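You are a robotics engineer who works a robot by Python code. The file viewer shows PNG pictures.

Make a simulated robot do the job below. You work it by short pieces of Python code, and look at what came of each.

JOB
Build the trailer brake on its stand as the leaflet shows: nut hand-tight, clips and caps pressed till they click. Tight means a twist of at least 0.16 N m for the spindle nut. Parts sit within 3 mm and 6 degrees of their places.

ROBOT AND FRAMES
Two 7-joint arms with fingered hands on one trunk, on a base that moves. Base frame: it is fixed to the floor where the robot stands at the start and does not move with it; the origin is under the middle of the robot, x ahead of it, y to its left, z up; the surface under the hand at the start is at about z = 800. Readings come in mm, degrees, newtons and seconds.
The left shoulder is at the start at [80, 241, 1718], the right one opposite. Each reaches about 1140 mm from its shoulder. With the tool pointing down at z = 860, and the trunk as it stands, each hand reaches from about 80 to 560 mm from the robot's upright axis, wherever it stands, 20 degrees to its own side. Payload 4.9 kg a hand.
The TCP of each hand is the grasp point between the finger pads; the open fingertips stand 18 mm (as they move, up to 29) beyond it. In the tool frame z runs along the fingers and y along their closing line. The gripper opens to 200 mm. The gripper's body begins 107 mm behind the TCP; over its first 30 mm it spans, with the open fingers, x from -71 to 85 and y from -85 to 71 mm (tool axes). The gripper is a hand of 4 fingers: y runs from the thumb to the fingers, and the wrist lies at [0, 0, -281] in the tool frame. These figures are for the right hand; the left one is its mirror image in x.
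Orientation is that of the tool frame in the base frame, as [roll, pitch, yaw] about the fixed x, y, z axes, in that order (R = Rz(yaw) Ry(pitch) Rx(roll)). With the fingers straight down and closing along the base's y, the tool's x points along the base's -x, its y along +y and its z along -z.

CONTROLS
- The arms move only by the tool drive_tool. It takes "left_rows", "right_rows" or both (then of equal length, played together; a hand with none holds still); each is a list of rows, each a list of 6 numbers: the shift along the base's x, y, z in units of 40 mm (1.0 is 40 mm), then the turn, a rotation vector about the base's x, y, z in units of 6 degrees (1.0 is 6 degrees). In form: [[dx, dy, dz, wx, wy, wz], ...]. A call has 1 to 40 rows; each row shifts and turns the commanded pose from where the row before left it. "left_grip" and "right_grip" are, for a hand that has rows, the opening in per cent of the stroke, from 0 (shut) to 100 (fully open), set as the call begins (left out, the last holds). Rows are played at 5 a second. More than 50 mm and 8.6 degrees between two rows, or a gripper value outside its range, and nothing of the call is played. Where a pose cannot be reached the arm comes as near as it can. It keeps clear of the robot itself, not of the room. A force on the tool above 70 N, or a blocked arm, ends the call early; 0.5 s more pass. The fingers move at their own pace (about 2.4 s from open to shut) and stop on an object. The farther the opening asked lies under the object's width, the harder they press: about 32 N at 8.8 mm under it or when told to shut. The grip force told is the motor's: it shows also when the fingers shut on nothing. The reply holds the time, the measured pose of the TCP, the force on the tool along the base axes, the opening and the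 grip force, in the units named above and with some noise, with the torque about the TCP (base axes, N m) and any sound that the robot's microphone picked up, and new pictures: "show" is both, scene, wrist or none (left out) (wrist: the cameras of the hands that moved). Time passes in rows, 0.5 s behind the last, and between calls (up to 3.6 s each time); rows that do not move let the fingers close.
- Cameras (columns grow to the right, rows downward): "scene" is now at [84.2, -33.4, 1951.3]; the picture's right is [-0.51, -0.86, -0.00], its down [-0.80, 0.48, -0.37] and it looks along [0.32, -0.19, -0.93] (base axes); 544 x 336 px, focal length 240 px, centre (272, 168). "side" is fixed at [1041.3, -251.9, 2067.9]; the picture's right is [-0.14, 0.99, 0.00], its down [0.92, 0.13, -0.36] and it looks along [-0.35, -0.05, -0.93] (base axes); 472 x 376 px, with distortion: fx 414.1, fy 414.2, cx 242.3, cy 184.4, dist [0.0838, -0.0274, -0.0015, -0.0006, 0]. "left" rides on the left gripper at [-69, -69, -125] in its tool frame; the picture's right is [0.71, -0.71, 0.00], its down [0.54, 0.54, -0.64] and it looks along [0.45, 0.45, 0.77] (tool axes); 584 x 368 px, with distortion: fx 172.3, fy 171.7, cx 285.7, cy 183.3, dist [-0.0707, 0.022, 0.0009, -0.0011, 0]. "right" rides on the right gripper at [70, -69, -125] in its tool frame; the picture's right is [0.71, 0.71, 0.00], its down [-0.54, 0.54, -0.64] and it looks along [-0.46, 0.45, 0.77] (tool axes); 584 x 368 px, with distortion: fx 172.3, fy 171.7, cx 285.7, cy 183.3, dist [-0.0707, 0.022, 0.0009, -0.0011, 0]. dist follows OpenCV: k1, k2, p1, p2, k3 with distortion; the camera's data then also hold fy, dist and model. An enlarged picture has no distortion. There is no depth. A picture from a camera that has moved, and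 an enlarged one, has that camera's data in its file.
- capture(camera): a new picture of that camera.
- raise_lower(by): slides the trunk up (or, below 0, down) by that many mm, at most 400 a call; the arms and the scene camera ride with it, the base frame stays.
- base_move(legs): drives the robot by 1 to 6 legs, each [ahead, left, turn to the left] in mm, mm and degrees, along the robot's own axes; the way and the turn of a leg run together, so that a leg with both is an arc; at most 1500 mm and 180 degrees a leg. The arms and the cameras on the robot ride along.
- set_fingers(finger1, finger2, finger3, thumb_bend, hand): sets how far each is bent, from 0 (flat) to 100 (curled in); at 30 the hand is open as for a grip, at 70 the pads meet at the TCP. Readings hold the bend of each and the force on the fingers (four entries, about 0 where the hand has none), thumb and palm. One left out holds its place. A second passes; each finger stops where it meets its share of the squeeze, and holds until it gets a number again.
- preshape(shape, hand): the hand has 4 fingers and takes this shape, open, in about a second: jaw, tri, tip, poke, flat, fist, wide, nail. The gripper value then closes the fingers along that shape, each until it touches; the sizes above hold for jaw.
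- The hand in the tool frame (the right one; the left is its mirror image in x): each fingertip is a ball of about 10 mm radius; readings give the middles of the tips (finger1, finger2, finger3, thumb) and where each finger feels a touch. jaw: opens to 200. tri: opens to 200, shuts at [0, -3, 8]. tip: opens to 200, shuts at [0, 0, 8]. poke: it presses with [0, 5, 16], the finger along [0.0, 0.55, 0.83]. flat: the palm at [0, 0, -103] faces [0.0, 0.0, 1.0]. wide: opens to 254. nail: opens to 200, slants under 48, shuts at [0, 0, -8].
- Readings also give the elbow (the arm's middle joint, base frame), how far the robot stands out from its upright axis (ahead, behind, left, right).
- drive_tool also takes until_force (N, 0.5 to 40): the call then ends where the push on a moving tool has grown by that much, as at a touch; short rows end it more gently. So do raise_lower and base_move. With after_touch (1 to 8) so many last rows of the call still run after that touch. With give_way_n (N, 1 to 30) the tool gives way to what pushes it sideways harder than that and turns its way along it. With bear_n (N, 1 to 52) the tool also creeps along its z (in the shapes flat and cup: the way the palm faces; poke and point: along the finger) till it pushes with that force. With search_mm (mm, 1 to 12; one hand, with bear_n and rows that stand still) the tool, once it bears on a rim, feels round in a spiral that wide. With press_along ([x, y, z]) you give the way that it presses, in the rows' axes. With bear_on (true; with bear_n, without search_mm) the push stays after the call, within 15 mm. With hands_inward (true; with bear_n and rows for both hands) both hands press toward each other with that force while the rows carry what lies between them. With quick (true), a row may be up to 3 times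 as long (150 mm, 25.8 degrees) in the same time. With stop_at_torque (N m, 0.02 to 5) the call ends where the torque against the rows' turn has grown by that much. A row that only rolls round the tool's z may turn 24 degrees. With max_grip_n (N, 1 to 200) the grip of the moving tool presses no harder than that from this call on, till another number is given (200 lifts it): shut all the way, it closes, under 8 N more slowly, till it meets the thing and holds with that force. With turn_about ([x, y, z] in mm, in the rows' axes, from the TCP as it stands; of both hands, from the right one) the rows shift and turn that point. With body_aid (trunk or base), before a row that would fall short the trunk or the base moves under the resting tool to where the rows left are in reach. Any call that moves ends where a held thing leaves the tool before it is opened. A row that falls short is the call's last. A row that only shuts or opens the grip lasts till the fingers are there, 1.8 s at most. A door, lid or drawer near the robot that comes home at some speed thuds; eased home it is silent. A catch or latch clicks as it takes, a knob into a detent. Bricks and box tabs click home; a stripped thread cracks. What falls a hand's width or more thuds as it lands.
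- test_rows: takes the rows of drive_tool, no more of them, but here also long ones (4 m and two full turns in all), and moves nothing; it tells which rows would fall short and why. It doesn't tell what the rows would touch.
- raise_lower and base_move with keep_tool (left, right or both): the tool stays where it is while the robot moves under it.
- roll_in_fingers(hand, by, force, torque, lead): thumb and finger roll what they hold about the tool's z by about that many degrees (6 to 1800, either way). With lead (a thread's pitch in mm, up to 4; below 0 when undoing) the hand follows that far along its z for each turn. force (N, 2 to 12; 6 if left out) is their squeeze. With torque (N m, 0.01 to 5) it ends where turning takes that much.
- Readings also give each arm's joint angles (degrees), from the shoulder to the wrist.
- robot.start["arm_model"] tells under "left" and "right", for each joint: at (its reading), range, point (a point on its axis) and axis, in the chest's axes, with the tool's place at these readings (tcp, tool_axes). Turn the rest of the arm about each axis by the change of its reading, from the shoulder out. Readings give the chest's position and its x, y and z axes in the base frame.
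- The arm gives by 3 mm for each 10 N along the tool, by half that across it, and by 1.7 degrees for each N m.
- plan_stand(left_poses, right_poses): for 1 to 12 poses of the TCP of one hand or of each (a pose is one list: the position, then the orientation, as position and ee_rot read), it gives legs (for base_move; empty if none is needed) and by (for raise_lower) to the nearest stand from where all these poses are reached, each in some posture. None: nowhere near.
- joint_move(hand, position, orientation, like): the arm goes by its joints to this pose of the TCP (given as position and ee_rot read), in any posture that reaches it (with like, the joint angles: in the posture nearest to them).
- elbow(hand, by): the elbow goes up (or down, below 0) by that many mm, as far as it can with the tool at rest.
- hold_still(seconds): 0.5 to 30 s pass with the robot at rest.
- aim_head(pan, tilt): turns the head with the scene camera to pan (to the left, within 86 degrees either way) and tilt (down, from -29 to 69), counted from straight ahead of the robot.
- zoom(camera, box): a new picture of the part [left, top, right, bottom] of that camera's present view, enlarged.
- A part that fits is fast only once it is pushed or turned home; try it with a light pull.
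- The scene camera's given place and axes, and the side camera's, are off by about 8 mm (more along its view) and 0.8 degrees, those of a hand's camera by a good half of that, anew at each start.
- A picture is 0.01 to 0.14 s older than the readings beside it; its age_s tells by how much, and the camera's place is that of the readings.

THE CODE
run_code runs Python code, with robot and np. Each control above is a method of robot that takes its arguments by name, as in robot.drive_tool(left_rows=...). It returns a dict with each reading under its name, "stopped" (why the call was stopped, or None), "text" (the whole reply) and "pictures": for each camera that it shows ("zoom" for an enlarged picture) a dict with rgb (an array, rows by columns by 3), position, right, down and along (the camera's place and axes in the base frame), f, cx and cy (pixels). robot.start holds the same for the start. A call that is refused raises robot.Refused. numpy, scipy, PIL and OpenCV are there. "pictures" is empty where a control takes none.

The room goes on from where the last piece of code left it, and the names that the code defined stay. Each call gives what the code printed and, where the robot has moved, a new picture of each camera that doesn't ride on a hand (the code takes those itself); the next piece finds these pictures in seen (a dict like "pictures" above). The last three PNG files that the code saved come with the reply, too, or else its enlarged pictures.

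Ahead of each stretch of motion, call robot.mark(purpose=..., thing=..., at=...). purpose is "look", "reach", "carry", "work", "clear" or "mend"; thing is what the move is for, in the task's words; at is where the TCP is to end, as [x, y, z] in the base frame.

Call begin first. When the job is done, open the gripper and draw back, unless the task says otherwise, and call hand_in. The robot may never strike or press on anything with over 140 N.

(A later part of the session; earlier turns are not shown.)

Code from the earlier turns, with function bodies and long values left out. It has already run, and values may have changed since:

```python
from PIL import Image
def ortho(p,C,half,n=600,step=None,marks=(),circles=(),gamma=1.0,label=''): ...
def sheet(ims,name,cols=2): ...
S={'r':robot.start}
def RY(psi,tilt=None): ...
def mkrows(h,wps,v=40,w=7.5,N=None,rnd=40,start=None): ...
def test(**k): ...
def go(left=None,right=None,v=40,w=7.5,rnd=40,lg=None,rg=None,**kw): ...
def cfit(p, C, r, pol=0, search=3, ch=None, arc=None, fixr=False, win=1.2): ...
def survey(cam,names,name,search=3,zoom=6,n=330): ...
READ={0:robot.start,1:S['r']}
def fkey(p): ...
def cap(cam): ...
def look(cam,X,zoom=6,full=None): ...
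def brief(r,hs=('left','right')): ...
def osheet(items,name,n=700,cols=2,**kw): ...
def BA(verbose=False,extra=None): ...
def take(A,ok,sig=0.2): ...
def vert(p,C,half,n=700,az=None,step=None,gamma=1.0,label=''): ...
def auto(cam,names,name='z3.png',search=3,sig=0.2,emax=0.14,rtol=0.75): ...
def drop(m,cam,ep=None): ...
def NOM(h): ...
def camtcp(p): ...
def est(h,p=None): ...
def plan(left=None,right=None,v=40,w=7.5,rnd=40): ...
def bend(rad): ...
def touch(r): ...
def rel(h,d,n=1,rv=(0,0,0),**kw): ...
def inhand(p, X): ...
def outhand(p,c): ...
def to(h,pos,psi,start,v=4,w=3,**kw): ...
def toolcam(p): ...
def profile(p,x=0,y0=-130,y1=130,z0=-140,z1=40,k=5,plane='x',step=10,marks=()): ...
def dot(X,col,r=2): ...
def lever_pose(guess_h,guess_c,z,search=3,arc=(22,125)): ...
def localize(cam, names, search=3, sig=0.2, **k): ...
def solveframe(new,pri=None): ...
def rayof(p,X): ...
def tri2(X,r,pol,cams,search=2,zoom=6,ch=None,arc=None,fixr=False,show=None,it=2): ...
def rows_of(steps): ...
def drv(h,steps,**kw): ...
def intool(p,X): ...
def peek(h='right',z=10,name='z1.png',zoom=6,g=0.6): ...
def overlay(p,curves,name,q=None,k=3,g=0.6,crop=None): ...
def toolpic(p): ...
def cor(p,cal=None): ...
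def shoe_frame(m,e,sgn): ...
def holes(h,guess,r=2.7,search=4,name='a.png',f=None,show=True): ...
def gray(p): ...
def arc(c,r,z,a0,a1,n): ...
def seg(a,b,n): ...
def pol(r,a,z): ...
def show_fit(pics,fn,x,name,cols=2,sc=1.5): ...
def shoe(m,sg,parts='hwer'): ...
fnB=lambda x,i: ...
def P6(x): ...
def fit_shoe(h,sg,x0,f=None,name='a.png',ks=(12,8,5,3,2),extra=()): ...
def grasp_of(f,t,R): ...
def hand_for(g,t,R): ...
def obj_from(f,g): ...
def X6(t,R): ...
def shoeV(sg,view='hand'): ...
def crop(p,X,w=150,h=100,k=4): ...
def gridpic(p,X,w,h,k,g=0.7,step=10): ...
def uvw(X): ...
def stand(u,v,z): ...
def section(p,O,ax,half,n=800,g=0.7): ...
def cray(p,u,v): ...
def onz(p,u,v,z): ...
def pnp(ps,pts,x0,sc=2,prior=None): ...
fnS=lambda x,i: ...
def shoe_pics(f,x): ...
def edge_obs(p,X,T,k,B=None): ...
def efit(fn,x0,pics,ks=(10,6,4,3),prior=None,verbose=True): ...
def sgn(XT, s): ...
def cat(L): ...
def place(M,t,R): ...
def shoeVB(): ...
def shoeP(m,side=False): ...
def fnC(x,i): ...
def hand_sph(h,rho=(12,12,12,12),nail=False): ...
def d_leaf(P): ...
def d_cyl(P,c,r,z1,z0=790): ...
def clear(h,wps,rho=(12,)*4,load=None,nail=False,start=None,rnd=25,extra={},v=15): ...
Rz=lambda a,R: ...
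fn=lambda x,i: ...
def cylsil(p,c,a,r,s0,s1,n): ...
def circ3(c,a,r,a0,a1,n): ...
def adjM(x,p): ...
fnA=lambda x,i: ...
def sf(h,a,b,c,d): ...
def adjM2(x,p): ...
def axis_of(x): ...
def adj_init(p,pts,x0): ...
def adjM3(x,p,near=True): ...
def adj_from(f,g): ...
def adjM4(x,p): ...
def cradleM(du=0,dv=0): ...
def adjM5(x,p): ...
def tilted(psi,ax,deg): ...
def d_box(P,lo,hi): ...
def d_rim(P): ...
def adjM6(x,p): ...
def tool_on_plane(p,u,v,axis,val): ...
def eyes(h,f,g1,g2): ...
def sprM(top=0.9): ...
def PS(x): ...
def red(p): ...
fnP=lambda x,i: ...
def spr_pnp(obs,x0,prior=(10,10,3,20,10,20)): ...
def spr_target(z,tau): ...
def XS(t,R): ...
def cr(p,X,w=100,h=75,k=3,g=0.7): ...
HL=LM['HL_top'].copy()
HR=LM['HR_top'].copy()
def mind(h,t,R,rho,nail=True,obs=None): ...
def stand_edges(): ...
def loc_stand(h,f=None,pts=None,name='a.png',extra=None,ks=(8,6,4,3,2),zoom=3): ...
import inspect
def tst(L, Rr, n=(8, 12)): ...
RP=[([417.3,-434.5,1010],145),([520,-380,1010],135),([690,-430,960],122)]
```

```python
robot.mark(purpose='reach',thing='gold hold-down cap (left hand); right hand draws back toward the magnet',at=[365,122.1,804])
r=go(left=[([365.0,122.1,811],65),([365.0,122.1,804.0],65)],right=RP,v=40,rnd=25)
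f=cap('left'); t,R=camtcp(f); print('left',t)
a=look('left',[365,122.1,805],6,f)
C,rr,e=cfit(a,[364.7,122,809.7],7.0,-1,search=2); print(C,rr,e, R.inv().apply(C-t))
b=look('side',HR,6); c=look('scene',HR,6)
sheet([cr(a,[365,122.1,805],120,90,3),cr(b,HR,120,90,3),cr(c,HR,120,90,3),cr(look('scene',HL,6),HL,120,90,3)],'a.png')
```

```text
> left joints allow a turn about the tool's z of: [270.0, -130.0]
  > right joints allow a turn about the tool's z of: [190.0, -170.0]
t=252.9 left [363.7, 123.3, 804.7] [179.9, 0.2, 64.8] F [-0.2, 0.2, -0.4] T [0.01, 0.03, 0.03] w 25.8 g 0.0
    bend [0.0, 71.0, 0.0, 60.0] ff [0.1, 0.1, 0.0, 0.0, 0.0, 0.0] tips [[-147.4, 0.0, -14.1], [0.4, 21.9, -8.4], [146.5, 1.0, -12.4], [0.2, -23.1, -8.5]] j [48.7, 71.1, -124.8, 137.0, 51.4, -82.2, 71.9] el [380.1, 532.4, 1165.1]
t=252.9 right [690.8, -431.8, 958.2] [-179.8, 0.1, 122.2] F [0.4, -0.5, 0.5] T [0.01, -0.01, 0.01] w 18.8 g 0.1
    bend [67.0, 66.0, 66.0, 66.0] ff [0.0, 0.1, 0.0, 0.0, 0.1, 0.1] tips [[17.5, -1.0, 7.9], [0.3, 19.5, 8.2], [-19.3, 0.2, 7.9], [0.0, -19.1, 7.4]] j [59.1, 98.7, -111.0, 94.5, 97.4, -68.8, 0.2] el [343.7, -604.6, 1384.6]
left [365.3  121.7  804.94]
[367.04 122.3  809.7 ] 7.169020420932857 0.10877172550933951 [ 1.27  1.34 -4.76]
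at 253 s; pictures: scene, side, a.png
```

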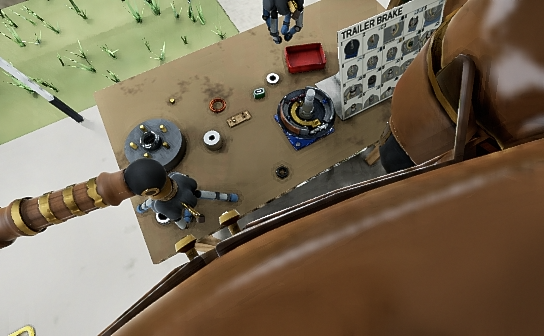

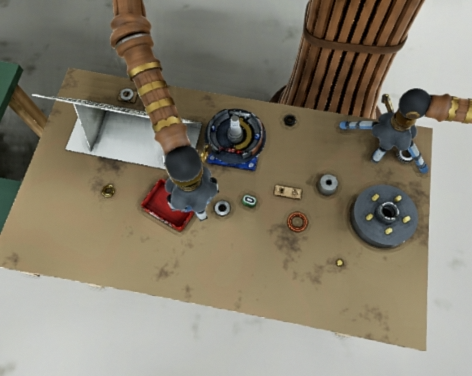

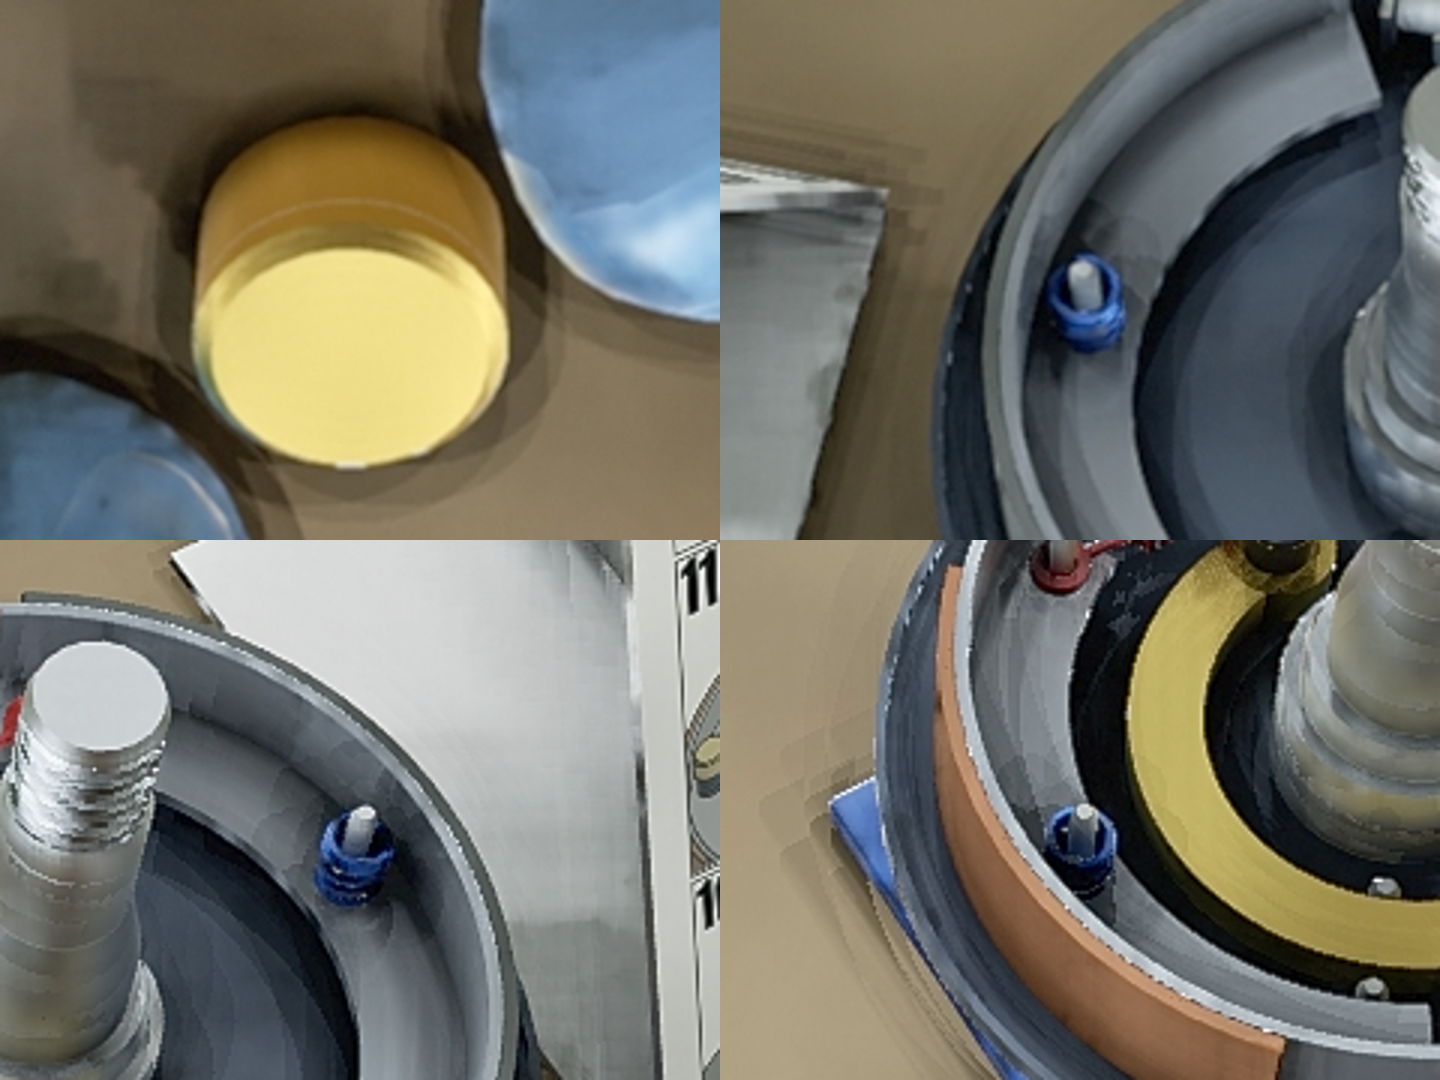

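```python
r=drv('left',[[0.6,0.2,-1],[0.5,0.2,-0.7],[0,0,0],[0,0,0],[0,0,0],[0,0,0]],bear_n=2.5)
f=cap('left'); t,R=camtcp(f); print('left',t, r.get('left_mean force'))
a=look('left',[365,122.1,805],6,f)
C,rr,e=cfit(a,[366,122,809.7],7.0,-1,search=3); print(C,rr,e, R.inv().apply(C-t))
```

```text
> left joints allow a turn about the tool's z of: [270.0, -140.0]
t=254.3 left [366.2, 122.0, 802.5] [179.9, 0.2, 64.8] F [-0.4, 1.1, 1.6] T [0.05, 0.02, 0.02] w 26.9 g 0.1
    bend [0.0, 71.0, 0.0, 60.0] ff [0.1, 0.4, 0.0, 0.1, 1.1, 0.1] tips [[-147.4, 0.0, -14.1], [-0.1, 23.4, -8.1], [146.5, 1.0, -12.4], [0.1, -22.5, -7.7]] j [48.7, 70.9, -125.1, 136.6, 51.2, -82.0, 71.7] el [378.6, 528.4, 1161.2]
left_touch: [-, -, -, [-0.3, -22.6, 1.8]]
left [365.41 122.26 800.59] [0.19, 0.09, 2.24]
[364.62 123.05 809.7 ] 7.075538694026481 0.10291715029041508 [ 0.35 -1.05 -9.11]
at 254 s; pictures: scene, side, 1340_zoom.png
```

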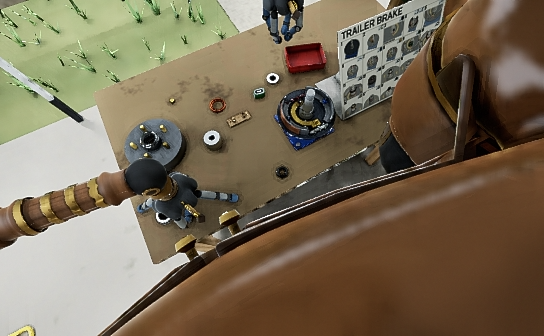

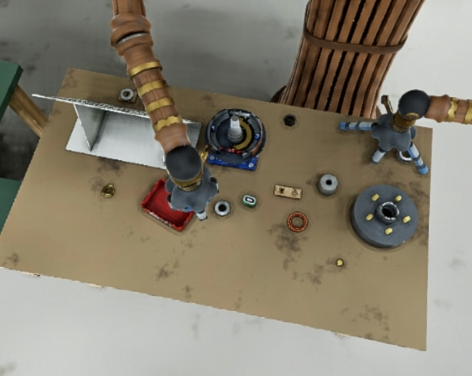

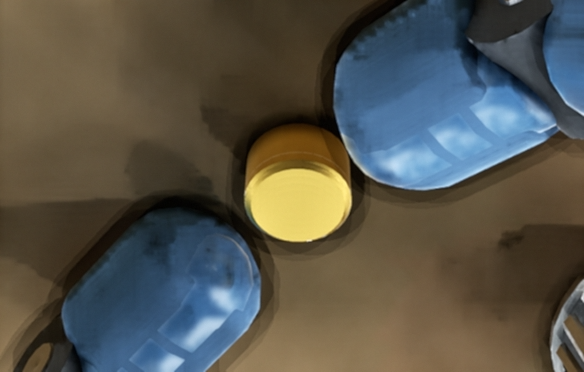

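```python
r=drv('left',[[0,0,0]]*4,left_grip=0,max_grip_n=5,bear_n=3)
f=cap('left'); t,R=camtcp(f); print('left',t, r.get('left_mean force'))
a=look('left',t,6,f)
sheet([cr(a,t+[0,0,4],120,90,4)],'a.png',1)
```

```text
> left joints allow a turn about the tool's z of: [270.0, -140.0]
t=255.8 left [366.6, 122.0, 801.8] [179.9, 0.1, 64.8] F [0.0, 0.1, 4.7] T [-0.01, -0.01, -0.03] w 13.6 g 5.5
    bend [11.0, 73.0, 10.0, 62.0] ff [2.3, 3.6, 2.3, 0.0, 3.6, 0.0] tips [[-137.0, 0.2, -5.9], [0.1, 15.9, -8.9], [137.7, -0.1, -6.4], [-0.4, -15.2, -8.8]] j [48.7, 70.9, -125.0, 136.6, 51.2, -82.1, 71.7] el [379.2, 528.3, 1165.3]
left_touch: [[-136.3, -0.5, 3.3], [-0.3, 7.7, -8.2], [137.6, -0.2, 1.6], [-0.1, -8.4, -7.8]]
left [365.57 121.91 801.42] [-0.12, 0.19, 3.12]
at 256 s; pictures: scene, side, a.png
```

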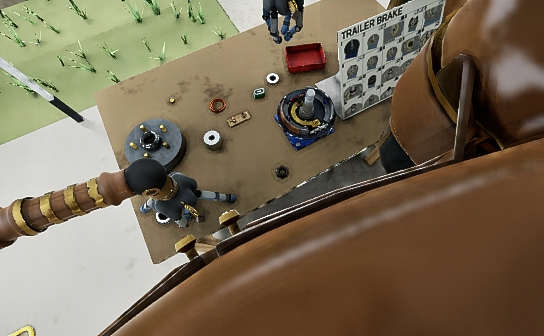

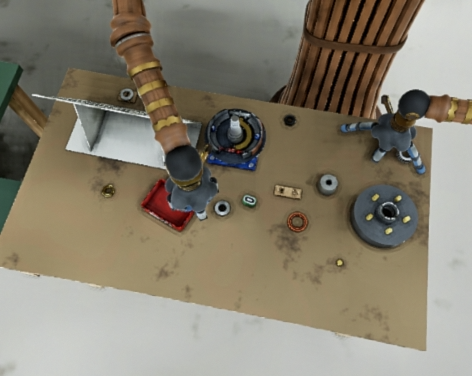

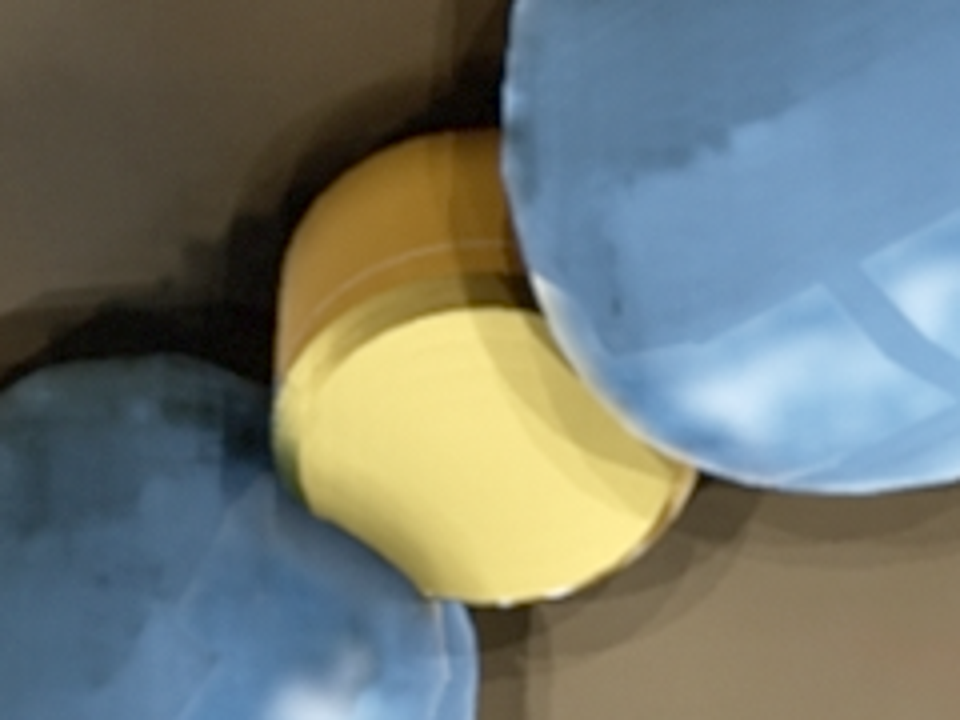

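```python
st=(np.array([365.6,122,835.]),RY(65))
WP=[([385,40,900],65),([420,-220,950],65),([423.4,-290.7,930],65),([423.4,-290.7,918],65)]
clear('left',WP,rho=(122,16,122,16),nail=True,start=st)
for ps in (58,60,62,65,68):
    print(ps, mind('left',np.array([423.4,-290.7,903]),RY(ps),(122,16,122,16)), mind('left',np.array([417.5,-434.2,903]),RY(ps),(122,16,122,16)))
```

```text
('hand', 'leaf') 90.5 tcp [ 423. -291.  918.] pt [-122.    0.    1.]
('hand', 'spindle') 8.8 tcp [ 423. -291.  918.] pt [-88.   0. -69.]
('hand', 'shoes') 13.4 tcp [ 423. -291.  918.] pt [  0. -16.  -8.]
('hand', 'pins') 16.0 tcp [ 423. -291.  918.] pt [  0. -16.  -8.]
58 {'leaf': 98.2, 'spindle': 10.3, 'shoes': -1.7, 'pins': 4.9} {'leaf': 15.2, 'spindle': 11.1, 'shoes': -1.8, 'pins': -1.8}
60 {'leaf': 95.0, 'spindle': 8.1, 'shoes': -1.7, 'pins': 4.9} {'leaf': 17.2, 'spindle': 8.8, 'shoes': -1.7, 'pins': -2.3}
62 {'leaf': 91.9, 'spindle': 5.9, 'shoes': -1.6, 'pins': 4.9} {'leaf': 19.2, 'spindle': 6.6, 'shoes': -1.6, 'pins': -1.5}
65 {'leaf': 87.5, 'spindle': 2.8, 'shoes': -1.4, 'pins': 4.9} {'leaf': 22.2, 'spindle': 3.4, 'shoes': -1.5, 'pins': 2.0}
68 {'leaf': 83.5, 'spindle': -0.7, 'shoes': -1.2, 'pins': 4.9} {'leaf': 22.5, 'spindle': 0.1, 'shoes': -1.3, 'pins': 4.5}
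at 256 s; pictures: none, as the robot has not moved
```

```python
robot.mark(purpose='carry',thing='gold hold-down cap',at=[423.4,-290.7,903])
st=est('left')
rows=rows_of([[0,0,5],[0,0,8],[0,0,8],[0,0,12]])
st2=(st[0]+[0,0,33],st[1])
WP=[([372,105,875],65),([420,-220,950],62),([423.4,-290.7,935],62),([423.4,-290.7,915],62)]
rows+=mkrows('left',WP,v=32,rnd=30,start=st2)
print(len(rows))
r=brief(robot.drive_tool(left_rows=rows),['left']); touch(r)
f=cap('left'); t,R=camtcp(f); print('left',t)
a=look('left',t+[0,0,-5],6,f); b=look('side',HL,6); c=look('scene',HL,6)
sheet([cr(a,t+[0,0,-4],160,120,2),cr(b,HL+[0,0,8],120,90,3),cr(c,HL+[0,0,8],120,90,3),Image.fromarray(f['rgb'])],'a.png')
```

```text
21
  > left joints allow a turn about the tool's z of: [250.0, -110.0]
t=260.5 left [423.8, -291.0, 914.7] [-180.0, -0.1, 62.2] F [0.4, -0.3, -0.6] T [-0.02, -0.02, -0.01] w 13.5 g 5.3
    bend [22.0, 73.0, 22.0, 62.0] ff [0.0, 3.4, 0.0, 0.0, 3.5, 0.0] tips [[-121.0, 0.1, 3.3], [0.1, 15.9, -8.9], [121.3, 0.3, 3.3], [-0.4, -15.2, -8.8]] j [-10.8, 72.1, -89.5, 94.6, 72.0, -91.9, 77.2] el [491.4, 119.2, 1196.1]
left_touch: [-, [-0.2, 8.2, -7.5], -, [-0.4, -8.1, -7.4]]
left [ 421.89 -290.13  914.55]
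at 261 s; pictures: scene, side, a.png
```

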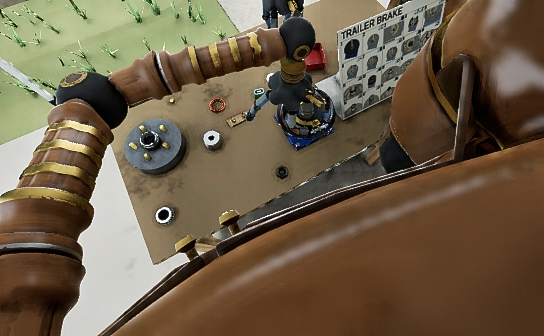

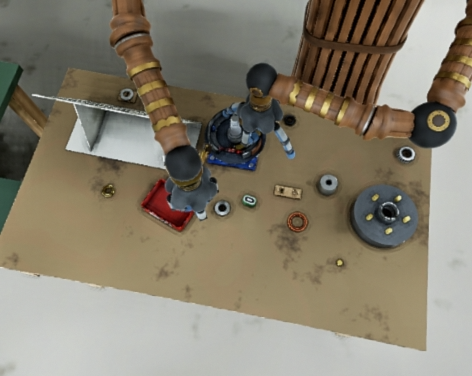

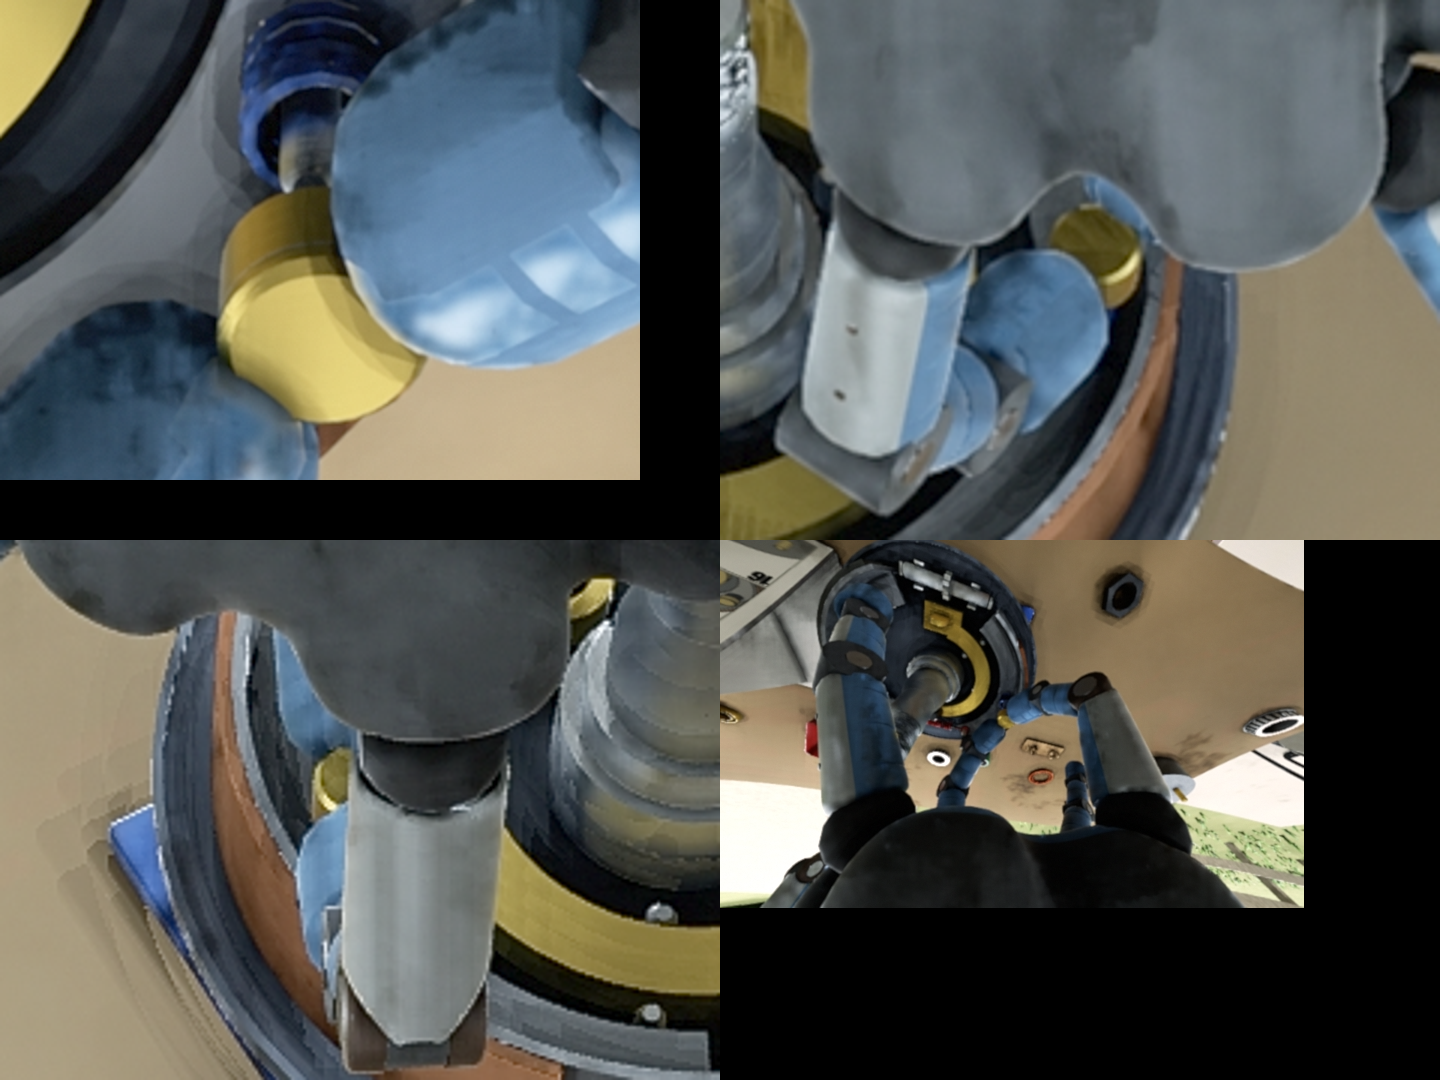

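```python
t_,R_=loc_stand('left',f,[stand(-50,40,885),stand(-60,-40,885),stand(40,50,885)],name='b.png')
print(t, t_)
a=look('left',t+[0,0,-1],6,f); b=look('side',HL,6)
dz=t_-t
ims=[]
for z in (922.0,):
    Ca,ra,e=cfit(a,[t[0],t[1],t[2]+8.3],7.1,0,search=2.5,arc=(-40,70)); print('left',Ca+dz,ra,e)
    Cb,rb,e=cfit(b,[423.4,-290.7,t_[2]+8.3],7.1,0,search=2.5); print('side',Cb,rb,e)
ims=[ortho(a,np.array([t[0],t[1],t[2]+8.3]),16,700,marks=[HL-dz],circles=[(Ca,7.1),(HL-dz,2),(HL-dz-[0,0,6.2],6.5)]),ortho(b,np.array([423.4,-290.7,t_[2]+8.3]),16,700,circles=[(Cb,7.1)])]
sheet(ims,'a.png')
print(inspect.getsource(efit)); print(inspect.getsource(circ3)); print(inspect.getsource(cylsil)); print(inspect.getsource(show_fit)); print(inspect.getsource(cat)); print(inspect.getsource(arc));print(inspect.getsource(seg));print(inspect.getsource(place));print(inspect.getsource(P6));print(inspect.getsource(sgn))
```

```text
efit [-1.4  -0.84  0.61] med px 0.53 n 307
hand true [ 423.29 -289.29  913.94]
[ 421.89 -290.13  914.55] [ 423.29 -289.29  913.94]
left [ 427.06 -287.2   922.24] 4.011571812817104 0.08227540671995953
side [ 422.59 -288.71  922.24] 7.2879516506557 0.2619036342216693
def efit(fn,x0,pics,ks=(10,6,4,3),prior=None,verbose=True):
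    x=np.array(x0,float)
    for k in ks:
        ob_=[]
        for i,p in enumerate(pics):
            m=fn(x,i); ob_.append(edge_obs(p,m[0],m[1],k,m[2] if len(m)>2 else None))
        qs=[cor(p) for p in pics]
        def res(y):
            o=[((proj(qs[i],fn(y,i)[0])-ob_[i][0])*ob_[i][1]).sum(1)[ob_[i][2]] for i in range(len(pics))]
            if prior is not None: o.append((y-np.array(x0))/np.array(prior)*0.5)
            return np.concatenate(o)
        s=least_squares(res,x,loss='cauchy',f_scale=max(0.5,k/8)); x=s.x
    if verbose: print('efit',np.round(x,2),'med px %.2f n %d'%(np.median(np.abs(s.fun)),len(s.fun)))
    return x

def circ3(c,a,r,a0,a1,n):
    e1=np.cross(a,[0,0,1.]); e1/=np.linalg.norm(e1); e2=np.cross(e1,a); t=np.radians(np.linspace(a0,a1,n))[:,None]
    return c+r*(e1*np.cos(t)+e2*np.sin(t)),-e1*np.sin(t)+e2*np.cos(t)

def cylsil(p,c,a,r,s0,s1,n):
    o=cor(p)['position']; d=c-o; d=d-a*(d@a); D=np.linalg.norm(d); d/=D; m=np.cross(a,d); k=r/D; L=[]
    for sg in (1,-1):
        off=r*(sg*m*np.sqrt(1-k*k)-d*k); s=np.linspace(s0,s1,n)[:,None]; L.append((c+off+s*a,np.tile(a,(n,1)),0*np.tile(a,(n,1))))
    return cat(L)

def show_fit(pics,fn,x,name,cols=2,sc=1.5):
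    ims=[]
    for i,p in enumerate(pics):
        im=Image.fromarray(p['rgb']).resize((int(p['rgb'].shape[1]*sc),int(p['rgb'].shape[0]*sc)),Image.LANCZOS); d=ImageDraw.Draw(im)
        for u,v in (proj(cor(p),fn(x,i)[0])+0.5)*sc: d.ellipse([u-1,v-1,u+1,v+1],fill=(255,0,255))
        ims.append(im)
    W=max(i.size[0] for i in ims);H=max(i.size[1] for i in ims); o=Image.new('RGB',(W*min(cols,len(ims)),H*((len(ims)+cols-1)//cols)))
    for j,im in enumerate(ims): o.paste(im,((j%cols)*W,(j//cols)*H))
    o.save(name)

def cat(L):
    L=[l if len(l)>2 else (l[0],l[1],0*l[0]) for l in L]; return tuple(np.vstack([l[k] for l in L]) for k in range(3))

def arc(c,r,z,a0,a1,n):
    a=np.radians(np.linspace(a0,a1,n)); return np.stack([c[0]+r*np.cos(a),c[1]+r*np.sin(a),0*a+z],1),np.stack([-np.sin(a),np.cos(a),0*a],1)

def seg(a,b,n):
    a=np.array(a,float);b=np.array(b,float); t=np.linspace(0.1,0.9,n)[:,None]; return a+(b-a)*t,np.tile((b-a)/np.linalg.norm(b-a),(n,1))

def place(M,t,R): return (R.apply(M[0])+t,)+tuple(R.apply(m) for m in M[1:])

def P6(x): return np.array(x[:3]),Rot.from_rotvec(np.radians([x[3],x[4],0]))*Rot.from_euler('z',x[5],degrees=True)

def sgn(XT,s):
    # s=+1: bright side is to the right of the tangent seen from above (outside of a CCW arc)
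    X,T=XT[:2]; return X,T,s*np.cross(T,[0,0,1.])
at 261 s; pictures: a.png
```

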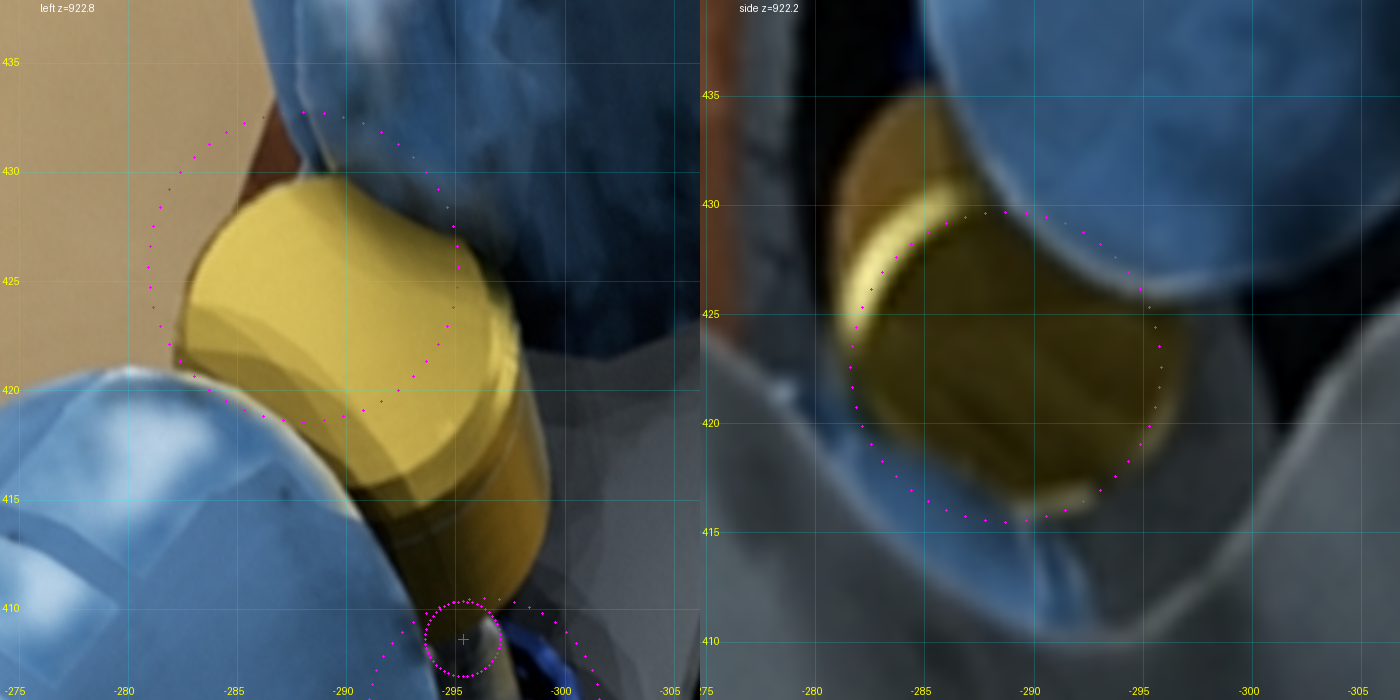

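```python
r=drv('left',[[-0.1,-0.8,-3],[0,-0.7,-3],[0,0,-2]])
f=cap('left'); t,R=camtcp(f)
t_,R_=loc_stand('left',f,[stand(-50,40,885),stand(-60,-40,885),stand(40,50,885)],name='b.png')
dz=t_-t
a=look('left',t+[0,0,-1],6,f); b=look('side',HL,6)
zc=t_[2]+9.3
sheet([ortho(a,np.array([t[0]-4,t[1],t[2]+9.3]),20,700,marks=[HL-dz],circles=[(np.array([HL[0],HL[1],zc])-dz,7.1),(np.array([HL[0],HL[1],zc-10])-dz,8),(HL-dz-[0,0,6.2],6.5)]),ortho(b,np.array([423.4,-290.7,zc]),16,700,circles=[(np.array([HL[0],HL[1],zc]),7.1),(np.array([HL[0],HL[1],zc-10]),8)])],'a.png')
```

```text
> left joints allow a turn about the tool's z of: [250.0, -110.0]
t=261.5 left [425.5, -291.1, 905.3] [179.9, 0.0, 62.2] F [0.6, 0.5, 0.3] T [0.01, 0.0, 0.02] w 13.5 g 4.7
    bend [22.0, 73.0, 22.0, 62.0] ff [0.1, 3.5, 0.0, 0.0, 3.5, 0.1] tips [[-121.0, 0.1, 3.3], [0.1, 15.9, -8.9], [121.3, 0.3, 3.3], [-0.4, -15.2, -8.8]] j [-10.9, 72.0, -90.5, 94.0, 71.9, -90.8, 77.1] el [490.0, 119.0, 1193.3]
left_touch: [-, [0.2, 8.0, -8.0], -, [0.0, -8.1, -7.4]]
efit [-0.12 -0.53  1.35] med px 0.55 n 287
hand true [ 423.97 -290.41  904.95]
at 262 s; pictures: scene, side, a.png
```

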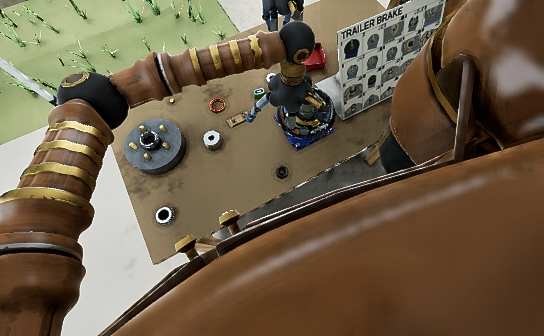

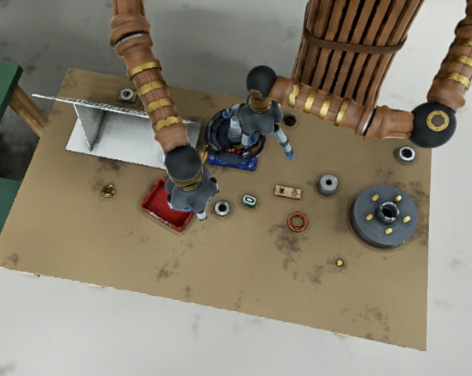

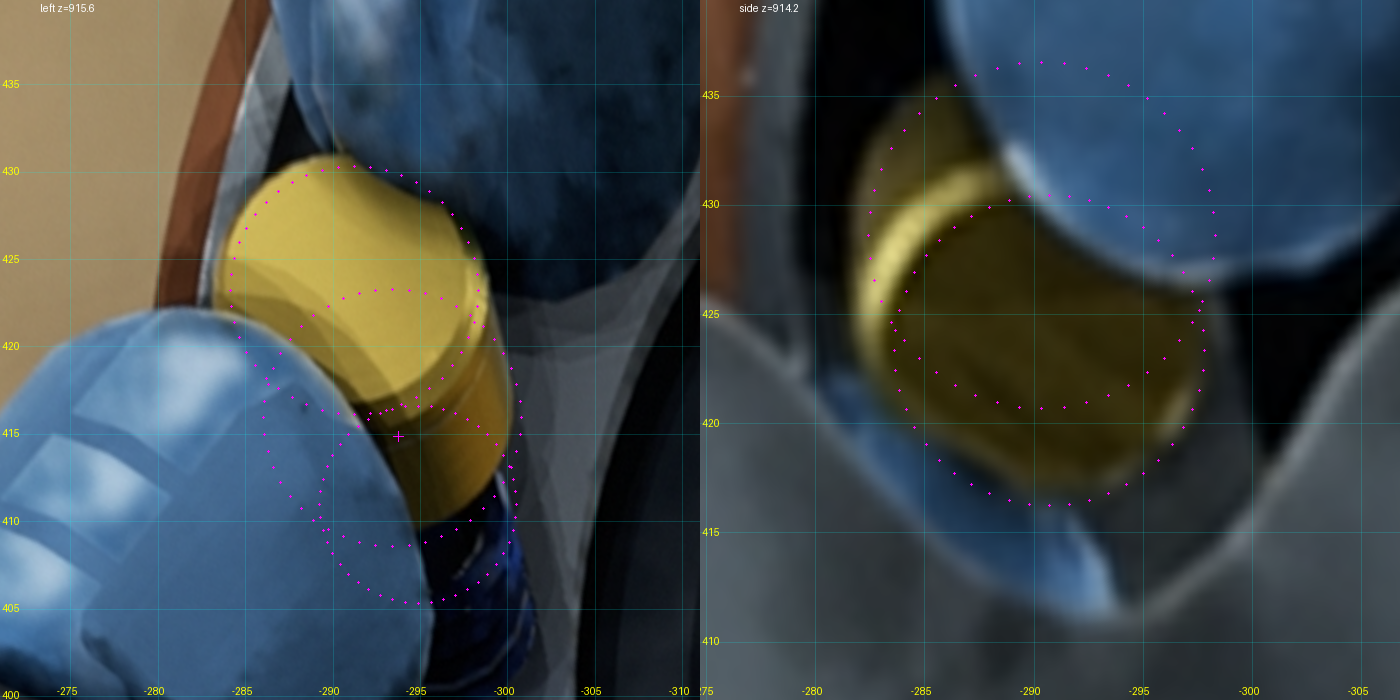

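```python
r=drv('left',[[-0.7,-0.6,-0.3],[0,0,-0.8],[0,0,-0.8],[0,0,-0.6],[0,0,0],[0,0,0],[0,0,0]],bear_n=2.5)
def chk_cap(P,pts):
    f=cap('left'); t,R=camtcp(f)
    t_,R_=loc_stand('left',f,pts,name='b.png'); dz=t_-t
    a=look('left',t+[0,0,-1],6,f); b=look('side',P,6); zc=t_[2]+9.3
    T=np.array([P[0],P[1],zc])
    sheet([ortho(a,np.array([t[0]-4,t[1],t[2]+9.3]),20,700,marks=[P-dz],circles=[(T-dz,7.1),(T-[0,0,10]-dz,8)]),ortho(b,T,16,700,circles=[(T,7.1),(T-[0,0,10],8)])],'a.png')
    return f,t_,a,b
print(r['left_mean force'])
f,t_,a,b=chk_cap(HL,[stand(-50,40,885),stand(-60,-40,885),stand(40,50,885)])
```

```text
> left joints allow a turn about the tool's z of: [250.0, -110.0]
t=263.1 left [422.4, -292.8, 901.8] [-180.0, 0.0, 62.2] F [-1.5, 1.1, 2.7] T [0.06, 0.02, 0.0] w 13.9 g 4.8
    bend [22.0, 73.0, 22.0, 62.0] ff [0.0, 4.0, 0.0, 0.0, 7.4, 0.0] tips [[-121.0, 0.1, 3.3], [0.0, 16.3, -8.2], [121.3, 0.3, 3.3], [-0.4, -15.2, -8.8]] j [-11.1, 71.7, -90.6, 93.7, 71.7, -90.6, 77.0] el [487.7, 119.2, 1191.6]
left_touch: [-, [0.3, 8.5, -7.0], -, [1.7, -9.8, -5.1]]
[-0.24, 0.51, 3.17]
efit [-1.65 -1.14 -0.13] med px 0.50 n 280
hand true [ 422.67 -291.18  900.95]
at 263 s; pictures: scene, side, a.png
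```

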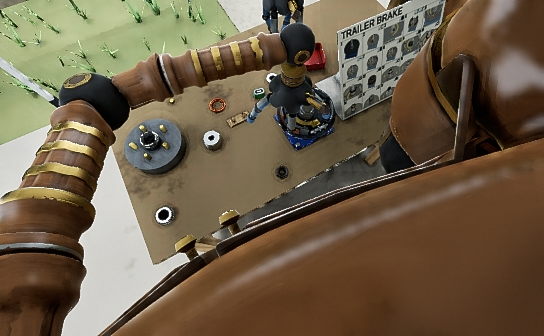

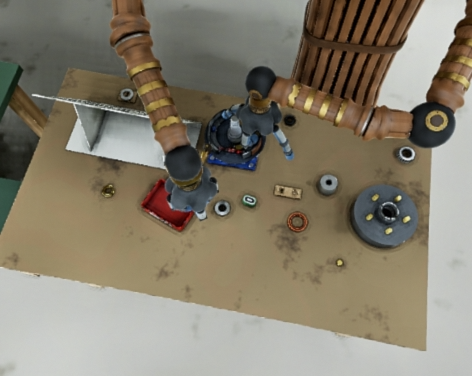

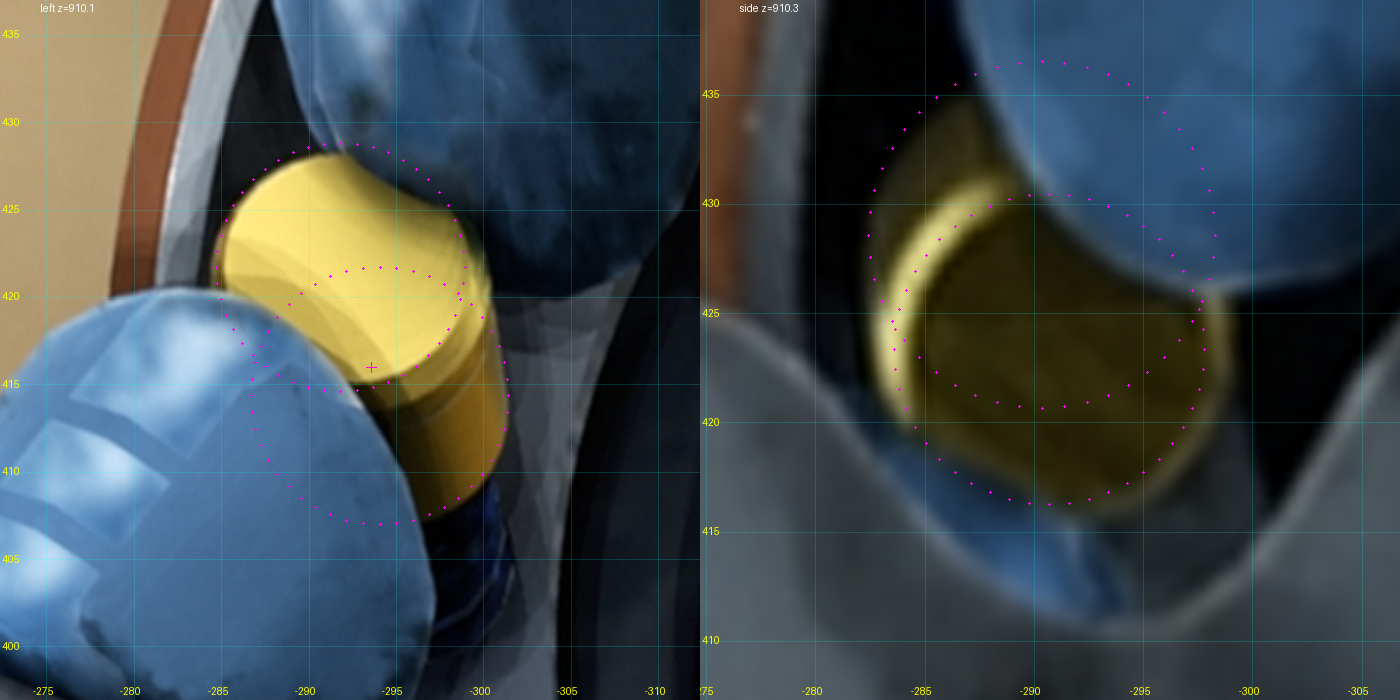

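```python
r=drv('left',[[0,0,0]],left_grip=11,max_grip_n=200)
f,t_,a,b=chk_cap(HL,[stand(-50,40,885),stand(-60,-40,885),stand(40,50,885)])
```

```text
> left joints allow a turn about the tool's z of: [250.0, -110.0]
t=264.4 left [422.9, -293.1, 901.5] [-180.0, 0.0, 62.2] F [0.3, 0.1, 1.7] T [0.03, 0.05, -0.02] w 22.4 g 0.0
    bend [22.0, 72.0, 22.0, 61.0] ff [0.1, 0.0, 0.0, 0.0, 2.3, 0.0] tips [[-121.0, 0.1, 3.3], [-0.5, 20.2, -8.1], [121.3, 0.3, 3.3], [-0.1, -18.4, -9.3]] j [-11.1, 71.7, -90.6, 93.7, 71.6, -90.6, 77.0] el [487.7, 119.2, 1191.6]
left_touch: [-, -, -, [1.4, -19.8, -0.8]]
efit [-0.91 -0.78 -2.59] med px 0.55 n 247
hand true [ 422.36 -291.76  903.13]
at 264 s; pictures: scene, side, a.png
```

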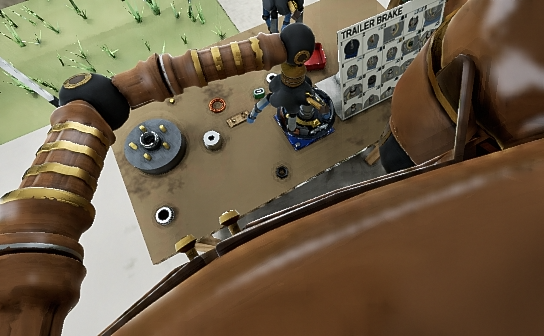

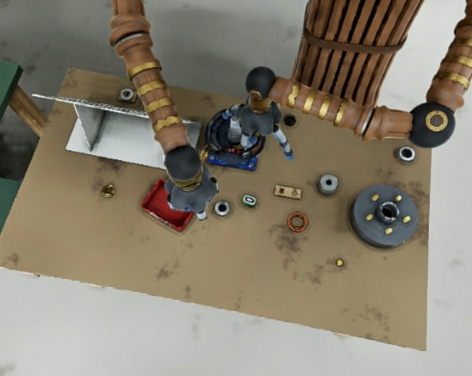

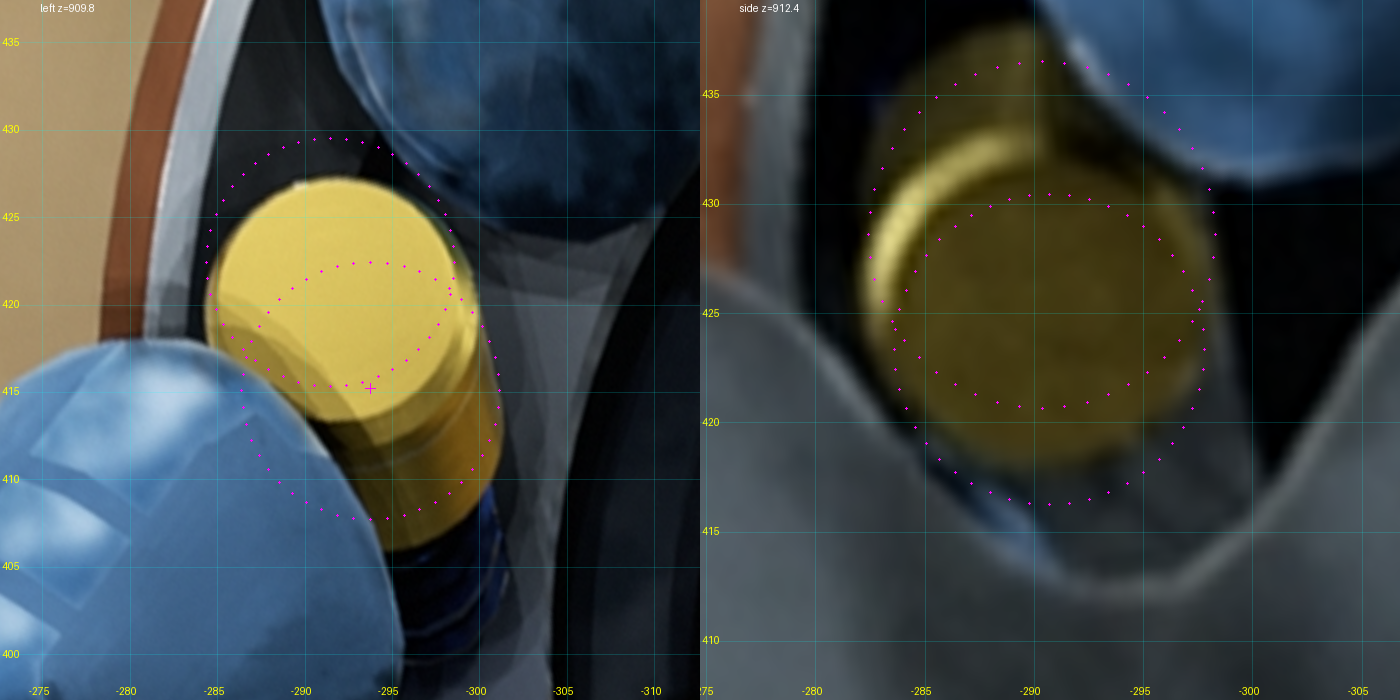

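```python
robot.mark(purpose='work',thing='gold hold-down cap',at=[423.3,-290.7,906])
r=drv('left',[[0.3,0.4,6],[0.3,0.4,6]])
r=drv('left',[[0,0,0],[0,0,0],[0,0,-1.5],[0,0,-1.5],[0,0,-1.5],[0,0,-1.5],[0,0,-1.5],[0,0,-1.5],[0,0,-1.5],[0,0,-1.5]],left_grip=0,until_force=10)
f,t_,a,b=chk_cap(HL,[stand(-50,40,885),stand(-60,-40,885),stand(40,50,885)])
```

```text
> left joints allow a turn about the tool's z of: [250.0, -110.0]
t=265.3 left [423.8, -292.1, 913.0] [179.9, 0.0, 62.2] F [-0.4, -0.1, -0.3] T [0.01, 0.01, -0.01] w 22.2 g 0.0
    bend [0.0, 72.0, 9.0, 60.0] ff [0.1, 0.0, 0.1, 0.0, 0.0, 0.0] tips [[-139.9, 0.7, -7.7], [-0.5, 20.2, -8.1], [139.2, 0.1, -8.1], [-0.1, -19.9, -8.4]] j [-11.0, 72.2, -89.8, 94.3, 72.2, -91.5, 77.3] el [488.8, 119.3, 1195.5]
STOPPED: stopped in row 10 (left hand): the force on the tool changed by as much as was asked; the commanded pose now lies on the row's line, as far along as the tool got
  > left joints allow a turn about the tool's z of: [250.0, -110.0]
  > heard: snap
  > stopped in row 10 (left hand): the force on the tool changed by as much as was asked; the commanded pose now lies on the row's line, as far along as the tool got
t=268.8 left [424.3, -290.1, 906.4] [179.9, 0.0, 62.2] F [0.2, -0.2, 1.8] T [-0.01, -0.01, -0.04] w 0.1 g 31.4
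    bend [26.0, 76.0, 26.0, 88.0] ff [0.1, 0.0, 0.0, 0.0, 0.0, 0.1] tips [[-116.1, 0.5, 6.3], [0.2, 7.5, -9.8], [115.7, 0.0, 5.8], [-0.5, -4.4, -9.8]] j [-11.1, 71.7, -89.9, 93.9, 71.6, -91.3, 76.9] el [490.8, 118.2, 1190.1]
efit [-0.99 -0.59  0.86] med px 0.51 n 294
hand true [ 423.88 -291.2   906.38]
at 269 s; pictures: scene, side, a.png
```

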